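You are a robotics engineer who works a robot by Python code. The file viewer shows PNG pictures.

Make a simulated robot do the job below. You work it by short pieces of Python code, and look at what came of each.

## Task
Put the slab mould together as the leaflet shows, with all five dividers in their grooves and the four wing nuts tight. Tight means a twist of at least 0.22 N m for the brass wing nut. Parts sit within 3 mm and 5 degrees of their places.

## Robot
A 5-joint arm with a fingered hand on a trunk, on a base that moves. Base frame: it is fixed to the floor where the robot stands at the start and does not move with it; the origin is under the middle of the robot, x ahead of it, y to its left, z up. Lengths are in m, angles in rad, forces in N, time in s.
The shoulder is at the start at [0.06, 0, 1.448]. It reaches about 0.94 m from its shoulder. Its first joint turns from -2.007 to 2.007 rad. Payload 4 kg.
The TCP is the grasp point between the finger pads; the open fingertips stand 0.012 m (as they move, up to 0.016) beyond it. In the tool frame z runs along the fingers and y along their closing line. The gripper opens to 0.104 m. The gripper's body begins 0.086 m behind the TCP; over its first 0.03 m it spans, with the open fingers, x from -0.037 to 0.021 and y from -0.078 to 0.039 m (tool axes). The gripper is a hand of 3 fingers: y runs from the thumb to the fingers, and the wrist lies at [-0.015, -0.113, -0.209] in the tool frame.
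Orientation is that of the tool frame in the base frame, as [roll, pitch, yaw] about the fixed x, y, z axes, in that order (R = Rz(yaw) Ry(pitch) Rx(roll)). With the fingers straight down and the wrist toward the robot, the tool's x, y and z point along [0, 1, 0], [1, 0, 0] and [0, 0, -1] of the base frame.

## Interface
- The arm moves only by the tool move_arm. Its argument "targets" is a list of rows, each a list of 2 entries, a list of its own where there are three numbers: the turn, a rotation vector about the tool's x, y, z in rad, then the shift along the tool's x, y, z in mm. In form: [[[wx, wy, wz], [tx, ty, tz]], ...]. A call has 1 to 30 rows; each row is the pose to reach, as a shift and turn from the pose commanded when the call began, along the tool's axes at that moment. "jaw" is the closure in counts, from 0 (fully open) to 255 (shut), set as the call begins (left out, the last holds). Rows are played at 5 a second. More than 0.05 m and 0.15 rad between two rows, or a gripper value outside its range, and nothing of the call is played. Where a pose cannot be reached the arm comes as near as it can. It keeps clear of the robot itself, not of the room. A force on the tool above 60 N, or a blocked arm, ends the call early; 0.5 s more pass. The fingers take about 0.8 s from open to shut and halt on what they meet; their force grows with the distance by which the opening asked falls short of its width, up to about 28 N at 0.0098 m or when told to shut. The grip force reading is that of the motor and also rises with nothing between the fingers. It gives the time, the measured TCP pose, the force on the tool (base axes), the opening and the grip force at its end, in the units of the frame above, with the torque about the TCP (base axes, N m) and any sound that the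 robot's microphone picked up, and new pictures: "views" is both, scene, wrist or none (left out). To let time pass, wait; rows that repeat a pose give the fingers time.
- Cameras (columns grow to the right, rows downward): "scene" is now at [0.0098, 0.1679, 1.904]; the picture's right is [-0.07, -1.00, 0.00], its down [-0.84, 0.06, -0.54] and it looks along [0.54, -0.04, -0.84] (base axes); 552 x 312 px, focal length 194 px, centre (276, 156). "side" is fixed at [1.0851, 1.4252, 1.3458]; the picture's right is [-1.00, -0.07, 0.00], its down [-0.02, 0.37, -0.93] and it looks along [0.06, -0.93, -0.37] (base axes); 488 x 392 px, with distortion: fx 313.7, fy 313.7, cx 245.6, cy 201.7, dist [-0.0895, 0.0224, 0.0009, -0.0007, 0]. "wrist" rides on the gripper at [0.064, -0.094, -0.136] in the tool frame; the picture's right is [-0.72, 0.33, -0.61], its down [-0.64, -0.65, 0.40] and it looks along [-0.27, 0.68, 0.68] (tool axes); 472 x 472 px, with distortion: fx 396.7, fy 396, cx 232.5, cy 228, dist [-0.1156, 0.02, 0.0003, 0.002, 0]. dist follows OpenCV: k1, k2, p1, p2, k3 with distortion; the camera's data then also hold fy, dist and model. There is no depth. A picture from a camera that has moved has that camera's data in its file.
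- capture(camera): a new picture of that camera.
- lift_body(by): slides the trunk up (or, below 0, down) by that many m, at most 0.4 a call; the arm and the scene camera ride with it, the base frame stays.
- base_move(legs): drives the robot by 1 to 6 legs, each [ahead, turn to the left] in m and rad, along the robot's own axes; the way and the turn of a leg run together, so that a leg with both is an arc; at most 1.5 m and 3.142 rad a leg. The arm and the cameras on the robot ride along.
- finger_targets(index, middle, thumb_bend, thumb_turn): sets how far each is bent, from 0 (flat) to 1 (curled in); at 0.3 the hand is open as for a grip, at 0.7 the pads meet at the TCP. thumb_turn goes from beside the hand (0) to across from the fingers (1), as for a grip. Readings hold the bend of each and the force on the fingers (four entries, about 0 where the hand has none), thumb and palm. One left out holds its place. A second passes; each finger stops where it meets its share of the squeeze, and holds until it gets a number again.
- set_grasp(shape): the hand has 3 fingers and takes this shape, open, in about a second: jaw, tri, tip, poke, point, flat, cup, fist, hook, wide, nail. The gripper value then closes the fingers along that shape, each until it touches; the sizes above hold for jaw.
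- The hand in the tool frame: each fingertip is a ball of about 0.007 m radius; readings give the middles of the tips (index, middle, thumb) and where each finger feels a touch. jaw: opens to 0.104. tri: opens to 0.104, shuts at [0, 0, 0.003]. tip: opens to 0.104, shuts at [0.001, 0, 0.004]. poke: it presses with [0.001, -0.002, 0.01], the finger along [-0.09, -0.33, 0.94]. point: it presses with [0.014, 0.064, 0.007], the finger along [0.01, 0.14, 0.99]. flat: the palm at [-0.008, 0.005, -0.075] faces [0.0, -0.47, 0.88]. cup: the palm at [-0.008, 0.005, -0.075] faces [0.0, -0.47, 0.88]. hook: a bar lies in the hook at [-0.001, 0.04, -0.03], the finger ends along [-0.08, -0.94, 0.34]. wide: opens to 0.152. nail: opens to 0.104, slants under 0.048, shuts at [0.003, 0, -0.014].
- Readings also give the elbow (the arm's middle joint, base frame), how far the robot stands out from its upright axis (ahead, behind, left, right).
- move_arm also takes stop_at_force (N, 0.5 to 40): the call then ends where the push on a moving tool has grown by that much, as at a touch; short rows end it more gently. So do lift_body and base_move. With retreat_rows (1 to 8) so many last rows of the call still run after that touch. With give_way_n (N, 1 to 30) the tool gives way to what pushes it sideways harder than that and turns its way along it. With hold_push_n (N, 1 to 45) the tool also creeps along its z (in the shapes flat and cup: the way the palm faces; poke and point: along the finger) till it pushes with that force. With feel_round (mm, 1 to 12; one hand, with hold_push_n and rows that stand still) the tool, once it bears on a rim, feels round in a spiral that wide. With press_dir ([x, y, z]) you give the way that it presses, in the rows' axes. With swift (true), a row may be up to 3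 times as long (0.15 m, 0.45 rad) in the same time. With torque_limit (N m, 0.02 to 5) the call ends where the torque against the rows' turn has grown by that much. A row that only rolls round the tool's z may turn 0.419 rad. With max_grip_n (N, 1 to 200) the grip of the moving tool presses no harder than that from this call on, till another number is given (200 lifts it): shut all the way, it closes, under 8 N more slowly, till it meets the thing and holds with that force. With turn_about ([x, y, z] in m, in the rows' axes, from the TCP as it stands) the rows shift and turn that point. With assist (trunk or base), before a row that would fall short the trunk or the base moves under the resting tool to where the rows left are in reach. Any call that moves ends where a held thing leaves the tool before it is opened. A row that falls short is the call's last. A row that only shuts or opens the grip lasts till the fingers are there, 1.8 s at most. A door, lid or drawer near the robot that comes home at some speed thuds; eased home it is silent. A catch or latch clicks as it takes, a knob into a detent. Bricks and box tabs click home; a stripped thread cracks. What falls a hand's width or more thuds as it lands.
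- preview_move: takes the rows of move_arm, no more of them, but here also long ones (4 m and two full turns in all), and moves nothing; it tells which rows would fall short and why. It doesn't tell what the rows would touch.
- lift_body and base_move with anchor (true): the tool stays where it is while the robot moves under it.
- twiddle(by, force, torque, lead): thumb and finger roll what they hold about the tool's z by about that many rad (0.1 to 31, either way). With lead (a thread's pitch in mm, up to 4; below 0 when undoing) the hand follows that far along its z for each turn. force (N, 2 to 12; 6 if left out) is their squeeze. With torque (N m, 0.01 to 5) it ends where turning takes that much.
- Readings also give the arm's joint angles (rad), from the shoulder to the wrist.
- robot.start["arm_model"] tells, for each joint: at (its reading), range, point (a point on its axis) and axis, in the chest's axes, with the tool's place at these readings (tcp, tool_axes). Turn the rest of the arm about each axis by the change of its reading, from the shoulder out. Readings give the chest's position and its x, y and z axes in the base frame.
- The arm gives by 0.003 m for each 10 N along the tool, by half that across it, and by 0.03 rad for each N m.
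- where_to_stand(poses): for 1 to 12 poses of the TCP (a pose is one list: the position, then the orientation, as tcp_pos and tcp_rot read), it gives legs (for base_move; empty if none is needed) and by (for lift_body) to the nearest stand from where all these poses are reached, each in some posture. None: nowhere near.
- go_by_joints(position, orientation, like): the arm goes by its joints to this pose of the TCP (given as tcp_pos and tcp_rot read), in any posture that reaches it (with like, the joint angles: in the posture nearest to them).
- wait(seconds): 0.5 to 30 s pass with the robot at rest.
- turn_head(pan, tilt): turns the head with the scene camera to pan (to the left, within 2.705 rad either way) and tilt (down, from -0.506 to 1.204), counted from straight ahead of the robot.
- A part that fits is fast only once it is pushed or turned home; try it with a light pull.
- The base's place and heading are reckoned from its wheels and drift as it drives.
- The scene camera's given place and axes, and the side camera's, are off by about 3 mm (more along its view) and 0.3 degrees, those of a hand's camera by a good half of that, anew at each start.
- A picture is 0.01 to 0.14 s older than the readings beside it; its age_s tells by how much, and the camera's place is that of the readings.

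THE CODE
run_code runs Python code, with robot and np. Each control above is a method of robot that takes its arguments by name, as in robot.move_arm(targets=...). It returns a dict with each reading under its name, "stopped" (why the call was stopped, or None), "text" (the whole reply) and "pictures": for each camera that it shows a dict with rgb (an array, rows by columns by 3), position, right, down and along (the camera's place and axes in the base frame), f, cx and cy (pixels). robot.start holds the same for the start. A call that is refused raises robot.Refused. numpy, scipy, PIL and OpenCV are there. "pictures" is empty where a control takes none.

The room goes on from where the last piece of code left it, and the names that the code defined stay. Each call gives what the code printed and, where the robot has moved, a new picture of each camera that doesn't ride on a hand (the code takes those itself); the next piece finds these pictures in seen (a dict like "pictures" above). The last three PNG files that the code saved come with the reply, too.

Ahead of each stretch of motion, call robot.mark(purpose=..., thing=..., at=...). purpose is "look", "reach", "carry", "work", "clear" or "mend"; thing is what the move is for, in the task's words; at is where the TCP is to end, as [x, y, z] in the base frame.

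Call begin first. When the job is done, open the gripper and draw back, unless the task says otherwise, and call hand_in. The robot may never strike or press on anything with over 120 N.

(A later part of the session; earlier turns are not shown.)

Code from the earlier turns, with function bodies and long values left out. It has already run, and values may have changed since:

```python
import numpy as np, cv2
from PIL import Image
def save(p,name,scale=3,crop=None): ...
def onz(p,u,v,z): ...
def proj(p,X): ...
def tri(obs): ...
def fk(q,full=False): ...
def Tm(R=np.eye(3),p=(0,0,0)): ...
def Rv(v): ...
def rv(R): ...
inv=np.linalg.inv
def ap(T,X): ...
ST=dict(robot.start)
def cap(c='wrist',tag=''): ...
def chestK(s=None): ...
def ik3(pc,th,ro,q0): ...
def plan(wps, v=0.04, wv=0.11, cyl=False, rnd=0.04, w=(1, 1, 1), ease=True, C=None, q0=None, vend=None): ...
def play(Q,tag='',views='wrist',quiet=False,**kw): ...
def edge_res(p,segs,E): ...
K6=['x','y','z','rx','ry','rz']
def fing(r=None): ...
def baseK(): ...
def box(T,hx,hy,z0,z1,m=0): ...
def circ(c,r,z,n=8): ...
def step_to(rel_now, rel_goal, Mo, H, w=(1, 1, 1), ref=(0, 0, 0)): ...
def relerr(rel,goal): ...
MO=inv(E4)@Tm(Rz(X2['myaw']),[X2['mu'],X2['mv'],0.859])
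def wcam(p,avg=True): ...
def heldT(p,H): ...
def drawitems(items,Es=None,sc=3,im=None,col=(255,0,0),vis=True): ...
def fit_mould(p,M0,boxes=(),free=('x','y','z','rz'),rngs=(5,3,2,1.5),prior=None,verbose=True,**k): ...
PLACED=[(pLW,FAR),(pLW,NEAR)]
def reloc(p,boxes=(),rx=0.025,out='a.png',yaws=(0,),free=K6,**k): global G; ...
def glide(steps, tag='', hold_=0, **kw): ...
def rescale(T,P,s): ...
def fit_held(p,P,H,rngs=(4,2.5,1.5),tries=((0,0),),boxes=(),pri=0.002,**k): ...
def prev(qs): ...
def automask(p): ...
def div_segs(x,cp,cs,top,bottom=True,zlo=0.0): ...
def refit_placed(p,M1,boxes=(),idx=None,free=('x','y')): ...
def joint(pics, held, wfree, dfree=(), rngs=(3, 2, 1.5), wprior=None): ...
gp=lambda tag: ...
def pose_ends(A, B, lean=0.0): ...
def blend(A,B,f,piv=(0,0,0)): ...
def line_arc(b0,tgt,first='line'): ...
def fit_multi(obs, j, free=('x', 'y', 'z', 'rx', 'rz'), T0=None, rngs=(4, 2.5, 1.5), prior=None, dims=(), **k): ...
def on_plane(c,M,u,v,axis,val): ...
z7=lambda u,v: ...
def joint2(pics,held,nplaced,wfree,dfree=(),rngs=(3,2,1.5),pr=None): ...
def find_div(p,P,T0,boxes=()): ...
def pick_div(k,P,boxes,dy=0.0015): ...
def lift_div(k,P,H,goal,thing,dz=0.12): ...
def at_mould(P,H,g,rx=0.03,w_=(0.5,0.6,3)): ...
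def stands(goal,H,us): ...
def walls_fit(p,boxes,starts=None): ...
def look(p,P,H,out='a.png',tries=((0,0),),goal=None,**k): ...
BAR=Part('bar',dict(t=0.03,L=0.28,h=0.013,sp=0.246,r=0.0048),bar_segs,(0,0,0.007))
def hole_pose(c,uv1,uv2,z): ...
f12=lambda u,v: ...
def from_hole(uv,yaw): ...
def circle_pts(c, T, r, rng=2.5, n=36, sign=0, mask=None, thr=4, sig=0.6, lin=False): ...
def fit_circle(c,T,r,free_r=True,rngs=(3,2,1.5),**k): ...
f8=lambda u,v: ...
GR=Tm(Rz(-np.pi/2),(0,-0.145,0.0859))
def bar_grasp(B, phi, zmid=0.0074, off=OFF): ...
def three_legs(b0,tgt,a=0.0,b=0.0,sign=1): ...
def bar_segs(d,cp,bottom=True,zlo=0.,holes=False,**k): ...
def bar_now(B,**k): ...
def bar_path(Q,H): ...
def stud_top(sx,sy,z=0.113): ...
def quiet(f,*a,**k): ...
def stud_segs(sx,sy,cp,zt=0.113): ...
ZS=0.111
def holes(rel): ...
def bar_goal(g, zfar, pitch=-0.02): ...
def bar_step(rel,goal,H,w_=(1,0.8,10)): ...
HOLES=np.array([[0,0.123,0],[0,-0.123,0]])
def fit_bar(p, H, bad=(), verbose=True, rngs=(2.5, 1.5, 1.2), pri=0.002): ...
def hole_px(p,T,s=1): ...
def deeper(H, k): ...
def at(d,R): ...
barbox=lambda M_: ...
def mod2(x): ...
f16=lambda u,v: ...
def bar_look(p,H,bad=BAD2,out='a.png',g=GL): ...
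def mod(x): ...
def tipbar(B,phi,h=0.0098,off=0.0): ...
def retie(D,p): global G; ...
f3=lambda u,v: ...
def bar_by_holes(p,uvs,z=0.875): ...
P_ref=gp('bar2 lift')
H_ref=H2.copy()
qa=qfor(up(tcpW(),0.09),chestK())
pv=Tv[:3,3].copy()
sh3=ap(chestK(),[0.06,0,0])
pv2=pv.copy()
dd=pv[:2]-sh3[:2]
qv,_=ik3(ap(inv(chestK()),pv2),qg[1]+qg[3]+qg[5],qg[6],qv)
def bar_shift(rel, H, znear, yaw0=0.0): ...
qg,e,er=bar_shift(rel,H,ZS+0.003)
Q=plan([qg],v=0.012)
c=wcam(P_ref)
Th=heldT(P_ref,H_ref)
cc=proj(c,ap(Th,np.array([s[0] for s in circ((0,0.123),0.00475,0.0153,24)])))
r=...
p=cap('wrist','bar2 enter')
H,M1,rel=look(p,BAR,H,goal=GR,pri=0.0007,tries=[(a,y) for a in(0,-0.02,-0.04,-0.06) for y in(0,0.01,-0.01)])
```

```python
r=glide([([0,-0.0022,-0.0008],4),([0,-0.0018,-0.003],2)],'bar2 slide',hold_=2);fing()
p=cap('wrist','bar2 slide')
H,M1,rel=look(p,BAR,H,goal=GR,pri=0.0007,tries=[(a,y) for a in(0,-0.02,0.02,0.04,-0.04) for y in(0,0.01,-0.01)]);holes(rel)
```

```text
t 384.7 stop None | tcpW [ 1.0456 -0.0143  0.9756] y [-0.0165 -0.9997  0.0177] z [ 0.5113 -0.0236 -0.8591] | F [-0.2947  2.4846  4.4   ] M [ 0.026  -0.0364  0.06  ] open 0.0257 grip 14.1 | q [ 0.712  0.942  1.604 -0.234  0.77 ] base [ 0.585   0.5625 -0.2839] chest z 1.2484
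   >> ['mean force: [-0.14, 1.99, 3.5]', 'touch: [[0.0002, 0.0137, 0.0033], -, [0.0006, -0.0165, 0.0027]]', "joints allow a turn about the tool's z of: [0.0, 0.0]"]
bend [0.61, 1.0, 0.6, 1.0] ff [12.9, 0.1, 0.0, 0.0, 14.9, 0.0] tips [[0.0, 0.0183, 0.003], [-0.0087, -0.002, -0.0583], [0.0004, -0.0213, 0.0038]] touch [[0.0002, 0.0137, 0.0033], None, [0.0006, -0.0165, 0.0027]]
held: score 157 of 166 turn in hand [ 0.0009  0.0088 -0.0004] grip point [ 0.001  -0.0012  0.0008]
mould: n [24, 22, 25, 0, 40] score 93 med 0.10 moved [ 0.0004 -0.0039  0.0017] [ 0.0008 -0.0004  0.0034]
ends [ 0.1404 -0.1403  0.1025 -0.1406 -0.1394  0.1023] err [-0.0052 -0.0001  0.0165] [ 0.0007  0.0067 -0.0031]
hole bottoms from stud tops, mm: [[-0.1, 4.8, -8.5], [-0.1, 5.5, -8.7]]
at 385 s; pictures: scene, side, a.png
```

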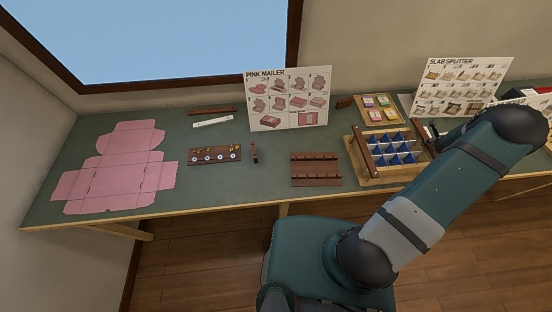

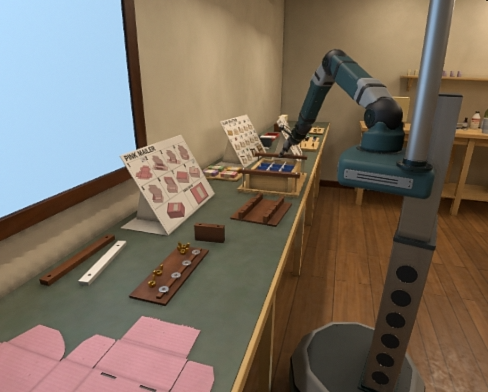

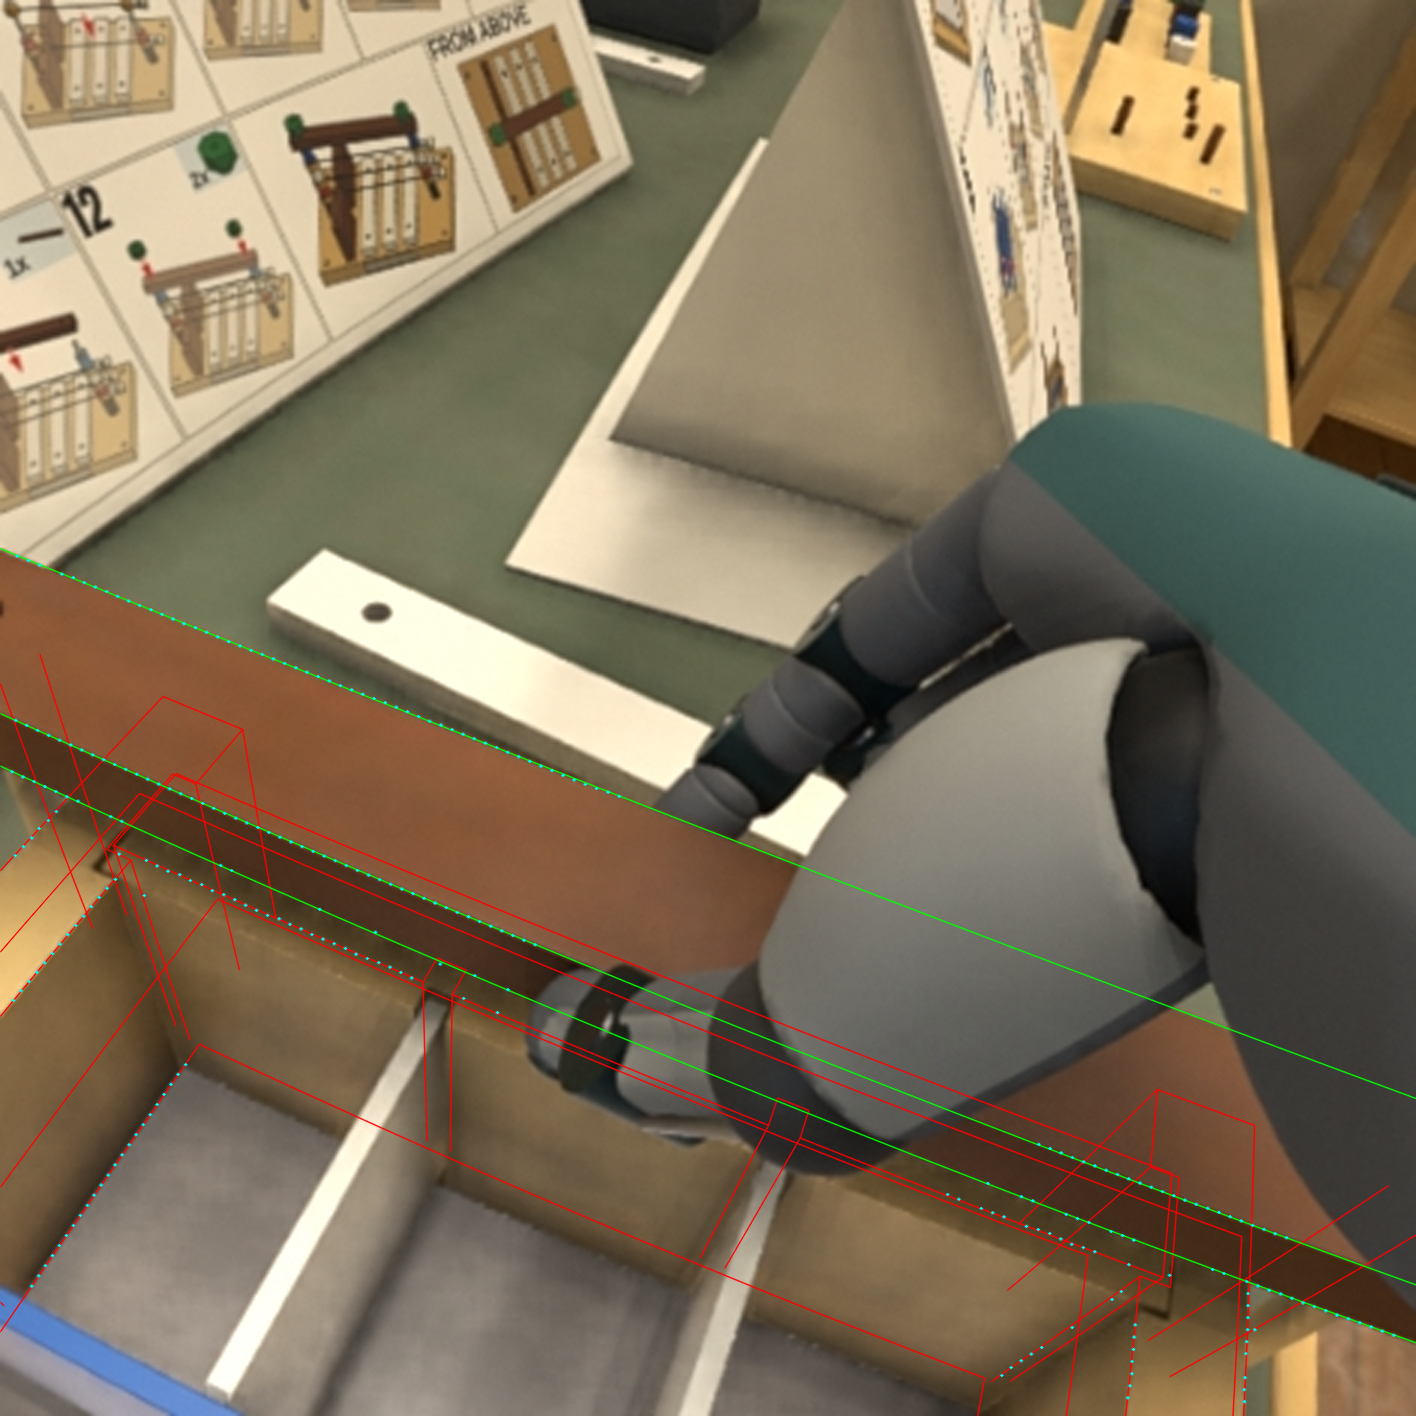

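```python
tags=['bar2 over','bar2 low','bar2 enter','bar2 slide'];PS=[gp(t) for t in tags]
retie(Tm(p=MO[:3,:3]@[0,-0.005,0]),p)
Hs=[];Hh=H_ref
for q_ in PS:
    Hh=quiet(fit_held,q_,BAR,Hh,tries=[(a,y) for a in(0,-0.02,0.03,-0.045) for y in(0,0.01,-0.01)],pri=0.0007)[0];Hs.append(Hh)
ims=[]
for q_,Hh in zip(PS,Hs):
    bx=[box(heldT(q_,Hh),0.015,0.14,-0.004,0.015,0.002)]
    best=None
    for dy in(0,0.001,-0.001,0.002,-0.002):
        M1,it2,Es2=fit_mould(q_,MO@Tm(p=[0,dy,0.001]),bx,free=K6,rngs=(2.5,2,1.5),prior=dict(x=(0,.005),y=(0,.005),rz=(0,.01),rx=(0,.002),ry=(0,.002)),verbose=False,placed=PLACED[:9])
        res=np.concatenate([edge_res(c_,S,E) for (c_,S,m),E in zip(it2,Es2)]);sc=(np.abs(res)<0.3).sum()
        if best is None or sc>best[0]: best=(sc,M1,it2,Es2)
    sc,M1,it2,Es2=best;d=inv(MO)@M1;print(q_['tag'],sc,d[:3,3],rv(d[:3,:3]),end=' ');holes(inv(M1)@heldT(q_,Hh));ims.append(drawitems(it2,Es2)[700:])
Image.fromarray(np.vstack(ims[2:])).save('a.png')
```

```text
bar2 over 176 [0.0002 0.     0.0013] [ 0.0012 -0.0043 -0.0014] hole bottoms from stud tops, mm: [[4.1, -1.4, 32.5], [4.4, -1.2, 21.5]]
bar2 low 131 [-0.0007  0.0005  0.0008] [ 0.0008 -0.0035 -0.0019] hole bottoms from stud tops, mm: [[-0.9, 0.4, 15.5], [-0.7, 0.4, 4.9]]
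bar2 enter 107 [-0.     -0.0013  0.0022] [ 0.0002  0.0004 -0.0054] hole bottoms from stud tops, mm: [[-0.6, 2.0, -8.2], [-0.6, 1.2, -8.3]]
bar2 slide 145 [-0.0004 -0.001  -0.0002] [-0.0006  0.0009 -0.003 ] hole bottoms from stud tops, mm: [[0.7, 1.1, -6.8], [0.7, 1.1, -7.3]]
at 385 s; pictures: a.png
```

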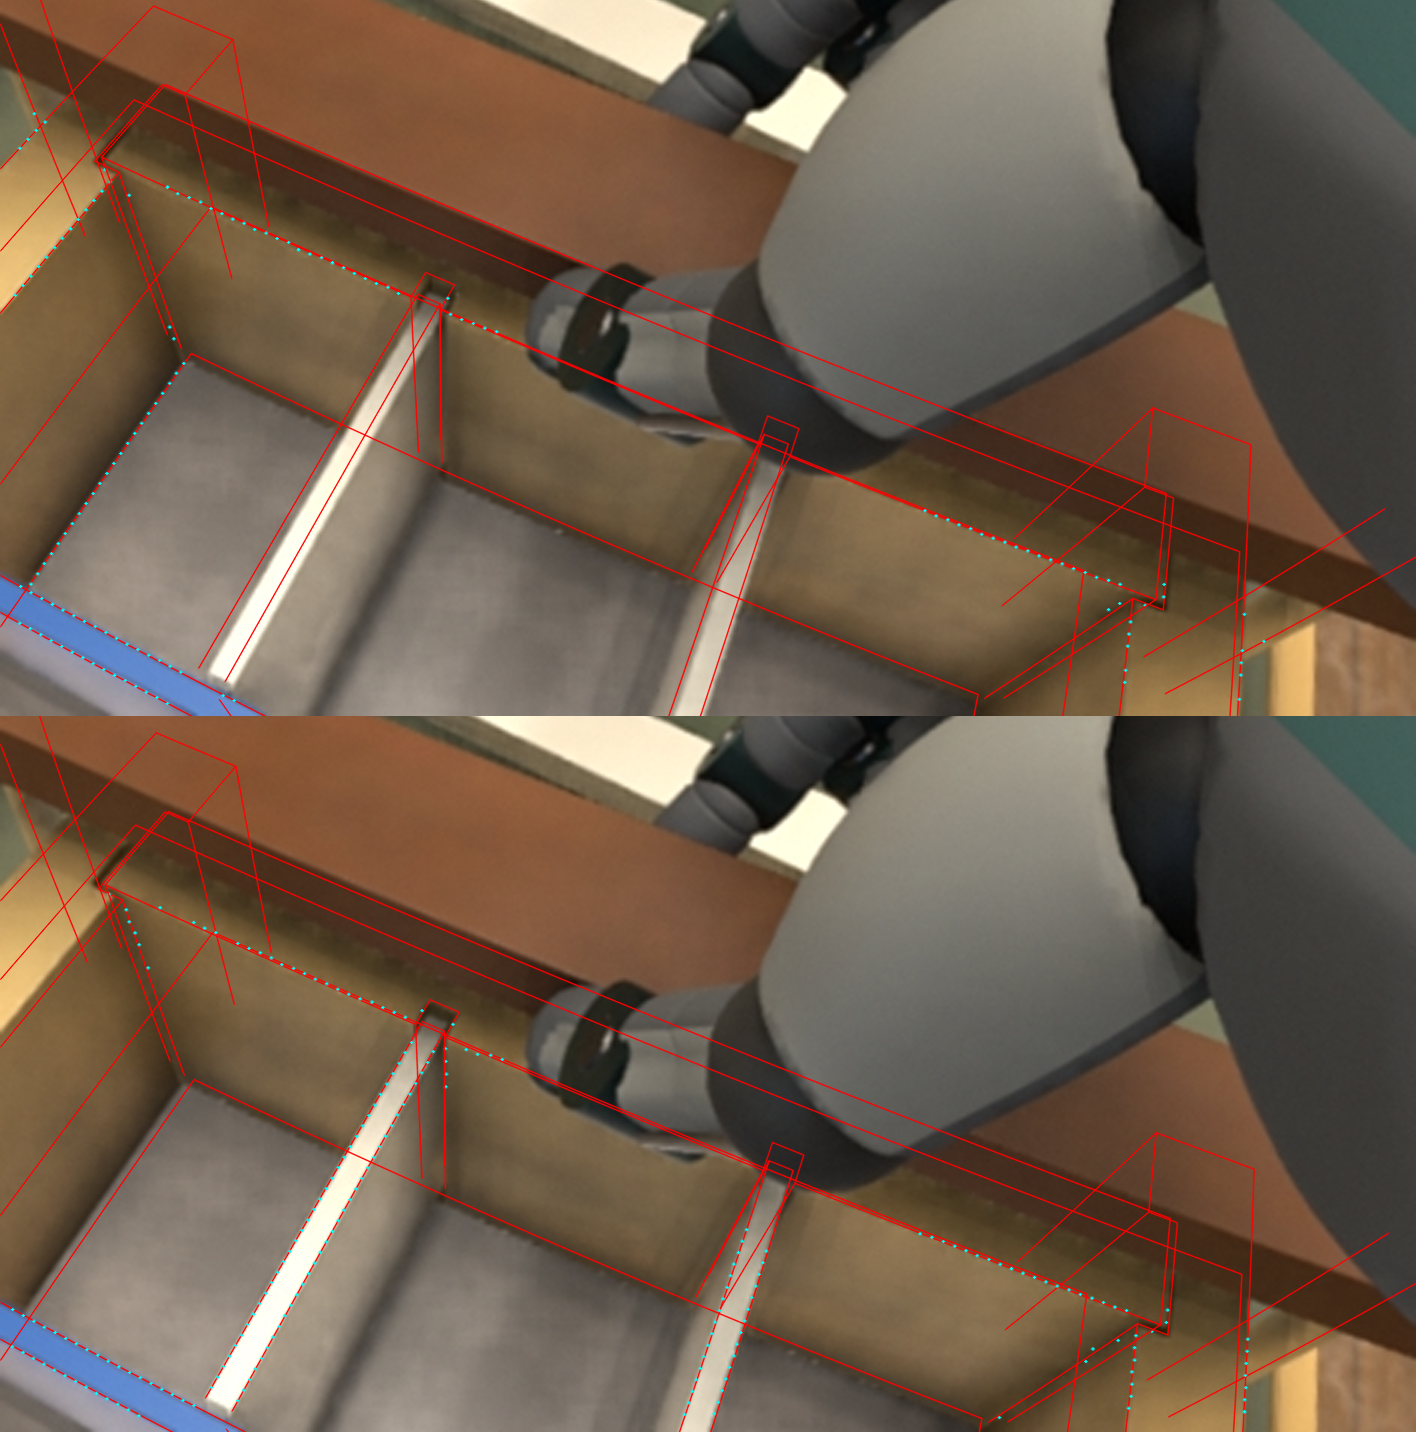

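```python
def bar_state(p,H,g=GR,out=None):
    Hh,it,Es=quiet(fit_held,p,BAR,H,tries=[(a,y) for a in(0,-0.02,0.02,0.04,-0.04) for y in(0,0.01,-0.01)],pri=0.0007)
    bx=[box(heldT(p,Hh),0.015,0.14,-0.004,0.015,0.002)]+[P.box(MO@T_,0.002) for P,T_ in PLACED[4:6]]
    M1,it2,Es2=fit_mould(p,MO@Tm(p=[0,-0.0005,0.0012]),bx,free=K6,rngs=(2.5,2,1.5),prior=dict(x=(0,.005),y=(0,.005),rz=(0,.004),rx=(0,.002),ry=(0,.002)),verbose=False,placed=PLACED[:4]+PLACED[6:9])
    rel=inv(M1)@heldT(p,Hh);print((inv(MO)@M1)[:3,3],relerr(rel,g)[1]);holes(rel)
    if out: Image.fromarray(drawitems(it,Es,im=drawitems(it2,Es2),col=(0,255,0))).save(out)
    return Hh,rel
H=Hs[-1]
r=glide([([0,-0.0004,0.001],2),([0,-0.0014,0.0008],3)],'bar2 slide2',hold_=3);fing()
p=cap('wrist','bar2 slide2');H,rel=bar_state(p,H,out='a.png')
```

```text
t 386.5 stop None | tcpW [ 1.0448 -0.0157  0.9758] y [-0.0199 -0.9997  0.016 ] z [ 0.5113 -0.0239 -0.8591] | F [-0.5634  4.2641  2.9   ] M [0.0479 0.0176 0.07  ] open 0.0255 grip 14.2 | q [ 0.712  0.944  1.6   -0.229  0.77 ] base [ 0.586   0.5631 -0.2874] chest z 1.2484
   >> ['mean force: [-0.16, 4.05, 3.34]', 'touch: [[0.0003, 0.0145, 0.0029], -, [0.0009, -0.0162, 0.0028]]', "joints allow a turn about the tool's z of: [0.0, 0.0]"]
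bend [0.61, 1.0, 0.6, 1.0] ff [11.2, 0.1, 0.0, 0.0, 15.1, 0.0] tips [[0.0, 0.0183, 0.003], [-0.0087, -0.002, -0.0583], [0.0004, -0.0213, 0.0038]] touch [[0.0003, 0.0145, 0.0029], None, [0.0009, -0.0162, 0.0028]]
[ 0.0009 -0.0005  0.0015] [0.0004 0.0072 0.0031]
hole bottoms from stud tops, mm: [[0.2, 1.1, -8.4], [0.2, 0.3, -8.5]]
at 387 s; pictures: scene, side, a.png
```

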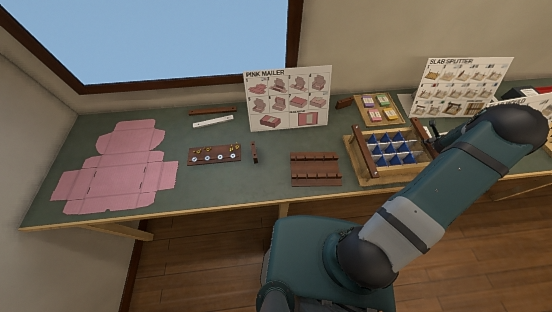

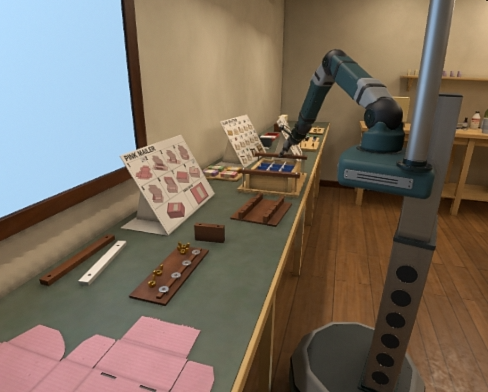

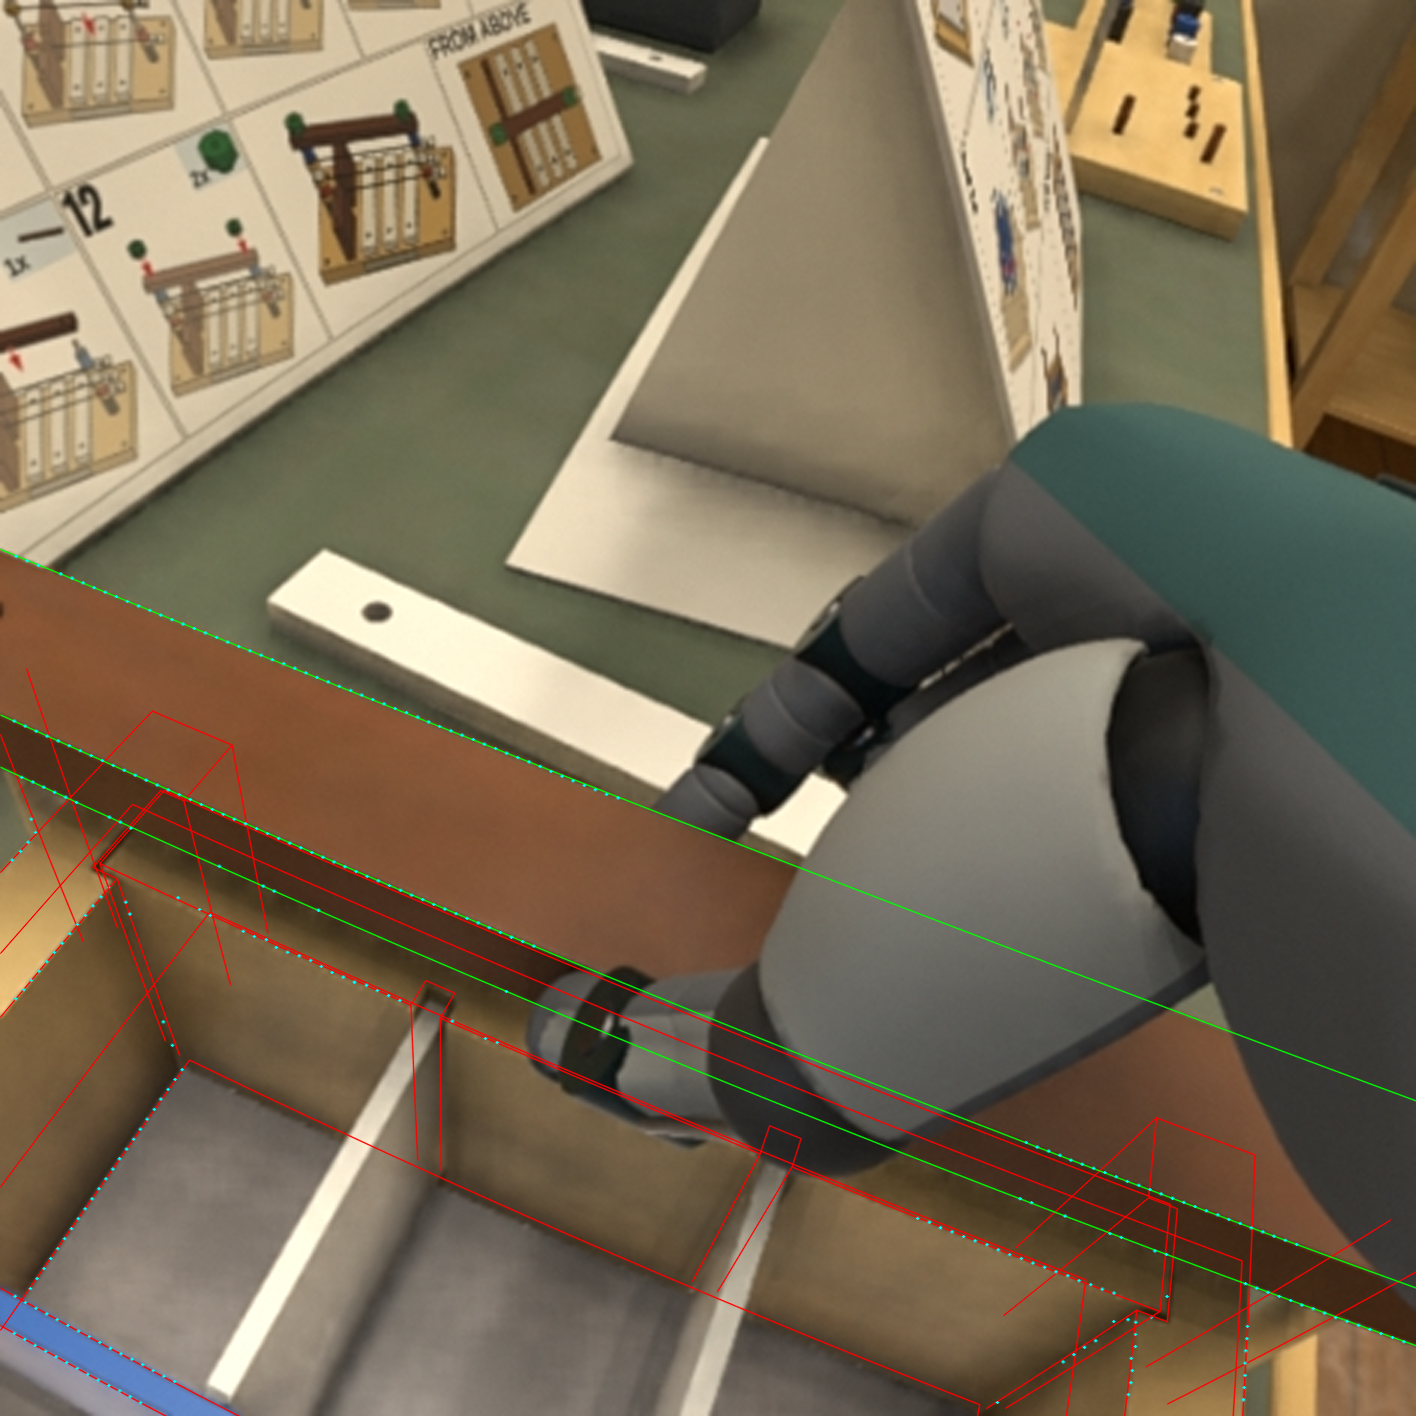

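```python
def down_dir():
    return [float(x) for x in (chestK()@fk(np.array(ST['joint angles'])))[:3,:3].T@[0,0,-1.]]
r=glide([([-0.0004,0.003,0.0005],2),([-0.0007,0.0056,0.0005],6),([-0.0005,0.0040,0.0005],3)],'bar2 sweep',hold_=3,hold_push_n=2,press_dir=down_dir());fing()
p=cap('wrist','bar2 sweep');H,rel=bar_state(p,H,out='a.png')
```

```text
t 389.6 stop None | tcpW [ 1.043  -0.0137  0.968 ] y [-0.0209 -0.9997  0.016 ] z [ 0.5129 -0.0244 -0.8581] | F [-1.0715 -0.2682  0.2   ] M [-0.0334 -0.0457 -0.04  ] open 0.0257 grip 14.0 | q [ 0.712  0.953  1.611 -0.248  0.771] base [ 0.586   0.5631 -0.2874] chest z 1.2484
   >> ['mean force: [-0.39, -0.09, -0.69]', 'touch: [[0.0014, 0.0146, 0.0041], -, [0.0009, -0.0146, 0.0032]]', "joints allow a turn about the tool's z of: [0.0, 0.0]"]
bend [0.61, 1.0, 0.6, 1.0] ff [12.5, 0.0, 0.1, 0.1, 12.9, 0.0] tips [[0.0014, 0.019, 0.0033], [-0.0087, -0.002, -0.0583], [0.0008, -0.02, 0.0023]] touch [[0.0014, 0.0146, 0.0041], None, [0.0009, -0.0146, 0.0032]]
[-0.0011 -0.001   0.0012] [ 0.0547  0.0027 -0.0061]
hole bottoms from stud tops, mm: [[-0.8, 2.6, -8.2], [-0.4, 4.1, -21.7]]
at 390 s; pictures: scene, side, a.png
```

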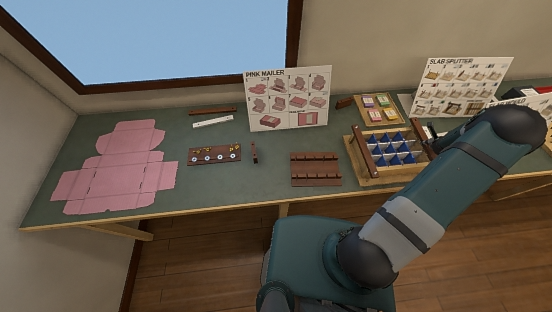

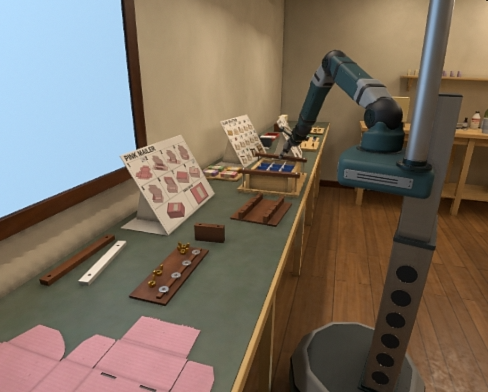

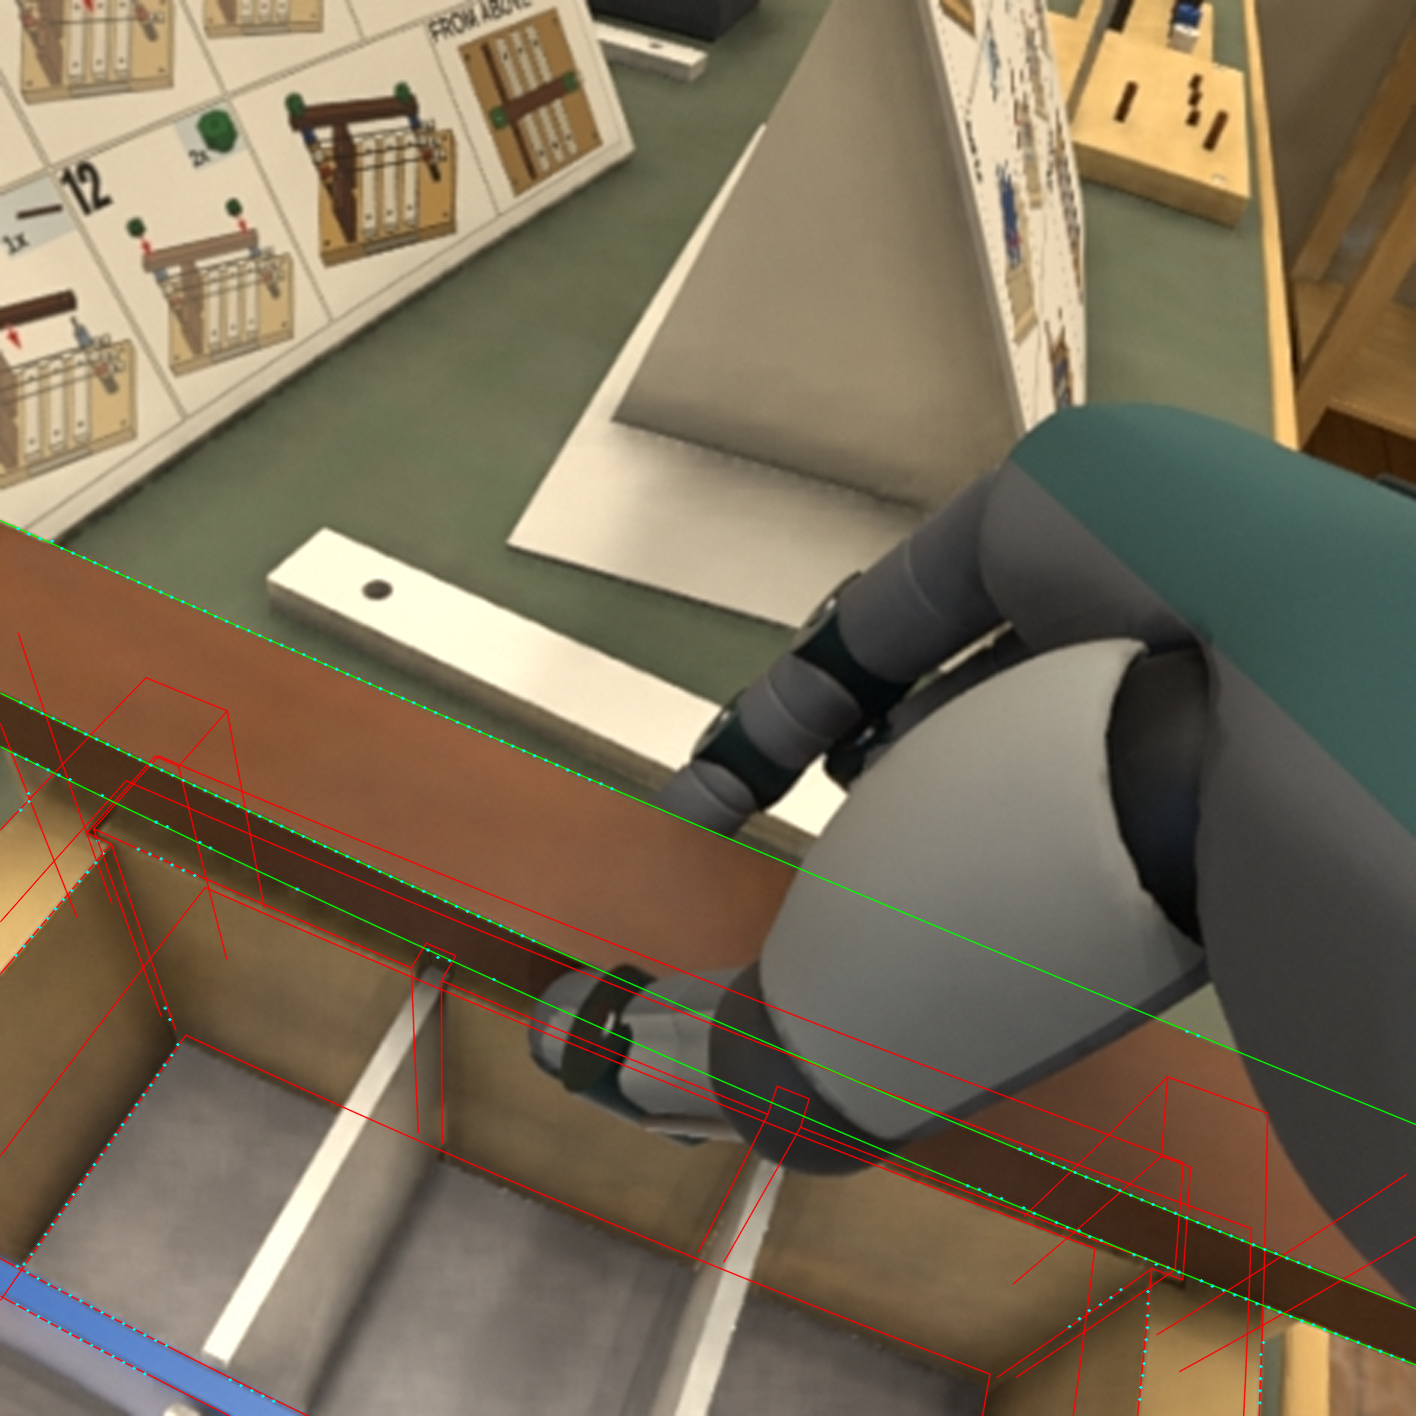

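```python
r=glide([([0,-0.0022,0],7),([0,-0.0012,0],2)],'bar2 sweep2',hold_=5,hold_push_n=2,press_dir=down_dir());fing()
p=cap('wrist','bar2 sweep2');H,rel=bar_state(p,H,out='a.png')
```

```text
t 392.6 stop None | tcpW [ 1.0437 -0.0155  0.9582] y [-0.0209 -0.9997  0.016 ] z [ 0.5112 -0.0244 -0.8591] | F [0.0218 0.5094 0.6   ] M [0.0198 0.0031 0.02  ] open 0.0257 grip 14.1 | q [ 0.712  0.976  1.595 -0.257  0.771] base [ 0.586   0.5631 -0.2874] chest z 1.2484
   >> ['mean force: [0.32, 0.29, -0.34]', 'touch: [[0.0017, 0.015, 0.0048], -, [0.0009, -0.0142, 0.0027]]', "joints allow a turn about the tool's z of: [0.0, 0.0]"]
bend [0.61, 1.0, 0.6, 1.0] ff [12.6, 0.0, 0.0, 0.0, 12.9, 0.1] tips [[0.0014, 0.019, 0.0033], [-0.0087, -0.002, -0.0583], [0.0008, -0.02, 0.0023]] touch [[0.0017, 0.015, 0.0048], None, [0.0009, -0.0142, 0.0027]]
[-0.0001 -0.0005  0.0009] [-0.0016  0.0061 -0.0052]
hole bottoms from stud tops, mm: [[-0.8, 1.0, -24.3], [-0.8, 2.2, -23.9]]
at 393 s; pictures: scene, side, a.png
```

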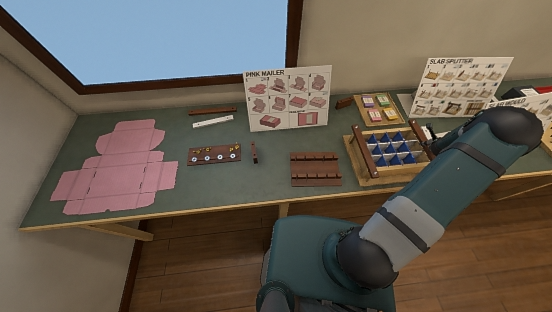

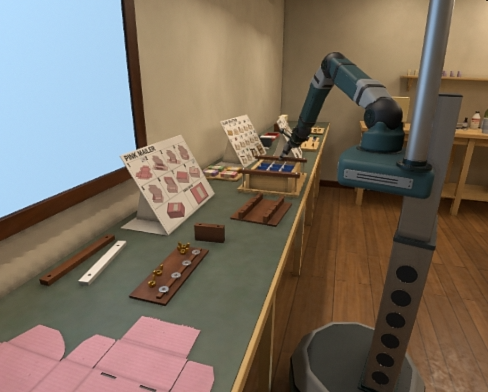

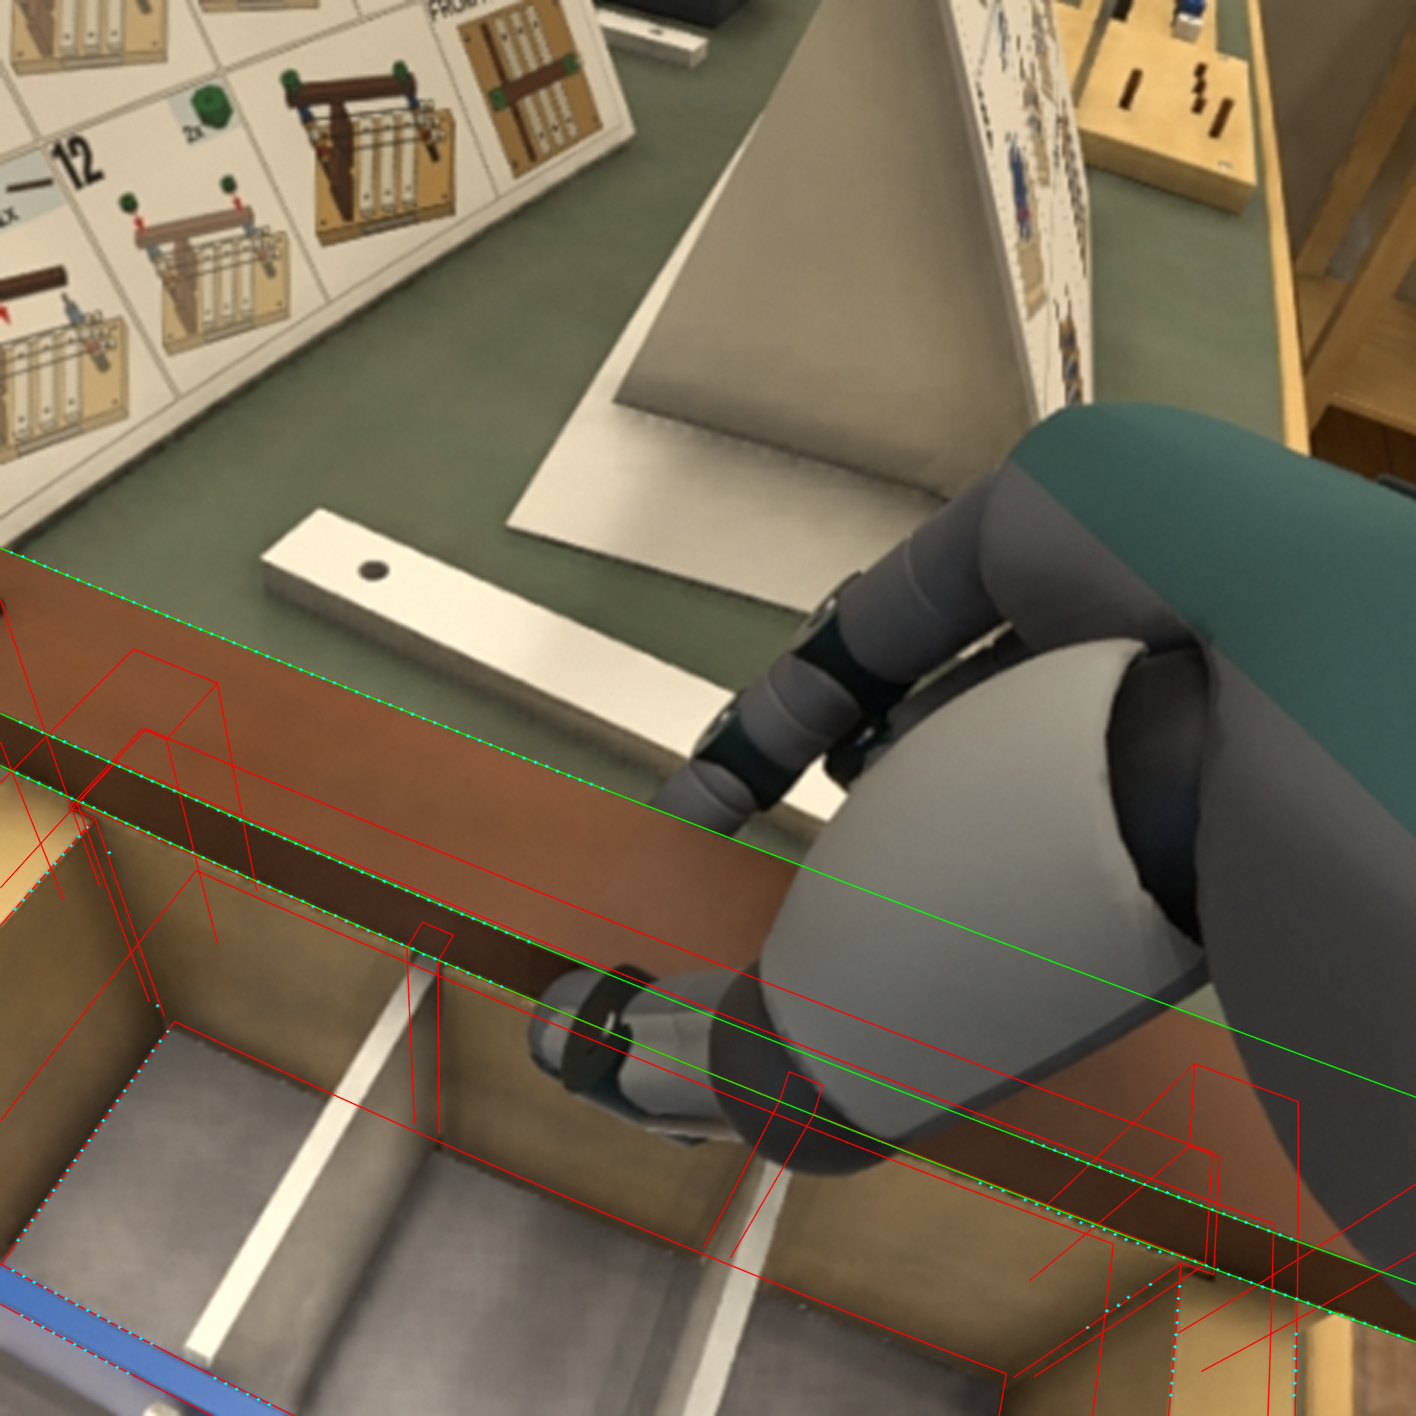

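```python
PLACED.append((BAR,GR.copy()))
TP=[gp(t) for t in('bar2 hover','bar2 pre','bar2 down','bar2 lift')];TC=[wcam(q_) for q_ in TP]
W_px={0:[None,None,None,None],1:[(231,707),(121,419),(92,270),(109,381)],2:[(403,776),(340,497),(332,348),(334,458)],3:[(589,849),(582,582),(599,436),(581,545)]};W_px[0]=[(71,642),None,None,None]
WASH={}
for k,L in W_px.items():
    obs=[];rr=[]
    for c_,uv in zip(TC,L):
        if uv is None: continue
        o=fit_circle(c_,Tm(p=onz(c_,*f3(*uv),0.875)),0.0043);obs.append((c_,)+tuple(proj(c_,o[0])[0]));rr.append((round(o[1],5),round(fit_circle(c_,Tm(p=o[0]),0.012,sign=-1)[1],5)))
    X=tri(obs) if len(obs)>1 else (onz(*obs[0],0.875),0);WASH[k]=X[0];print(k,X,rr)
def tp(L): return tri([(c_,)+f3(*uv) for c_,uv in zip(TC,L) if uv is not None])
print('tray top corner',tp([(668,976),(689,741),(720,601),(692,700)]));print('tray bottom corner',tp([None,None,(719,624),(691,720)]))
print('rail top corner',tp([(665,899),(680,645),(708,504),(683,610)]));print('rail foot',tp([None,(679,662),(706,524),(682,627)]))
save(gp('bar2 down'),'a.png',14,crop=(175,80,285,180));save(gp('bar2 down'),'b.png',14,crop=(0,30,105,110))
```

```text
0 (array([1.155, 1.07 , 0.875]), 0) [(np.float64(0.00434), np.float64(0.01211))]
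1 (array([1.1515, 1.0063, 0.8771]), [0.0004, 0.0007, 0.0001, 0.0009]) [(np.float64(0.00429), np.float64(0.01218)), (np.float64(0.00437), np.float64(0.01224)), (np.float64(0.00432), np.float64(0.01229)), (np.float64(0.00437), np.float64(0.01226))]
2 (array([1.1504, 0.9442, 0.8766]), [0.0003, 0.0008, 0.0001, 0.001]) [(np.float64(0.00422), np.float64(0.01221)), (np.float64(0.00431), np.float64(0.01223)), (np.float64(0.00436), np.float64(0.01232)), (np.float64(0.0044), np.float64(0.01224))]
3 (array([1.1491, 0.8818, 0.8763]), [0.0001, 0.0009, 0.0002, 0.0011]) [(np.float64(0.00427), np.float64(0.01224)), (np.float64(0.00434), np.float64(0.01227)), (np.float64(0.0044), np.float64(0.01233)), (np.float64(0.00443), np.float64(0.01226))]
tray top corner (array([1.1233, 0.8459, 0.8665]), [0.0003, 0.0015, 0.0003, 0.0014])
tray bottom corner (array([1.1279, 0.846 , 0.8563]), [0.0008, 0.0008])
rail top corner (array([1.1448, 0.8554, 0.8713]), [0.0003, 0.0009, 0.0002, 0.0011])
rail foot (array([1.1411, 0.8544, 0.8694]), [0.001, 0.0001, 0.001])
at 393 s; pictures: a.png, b.png
```

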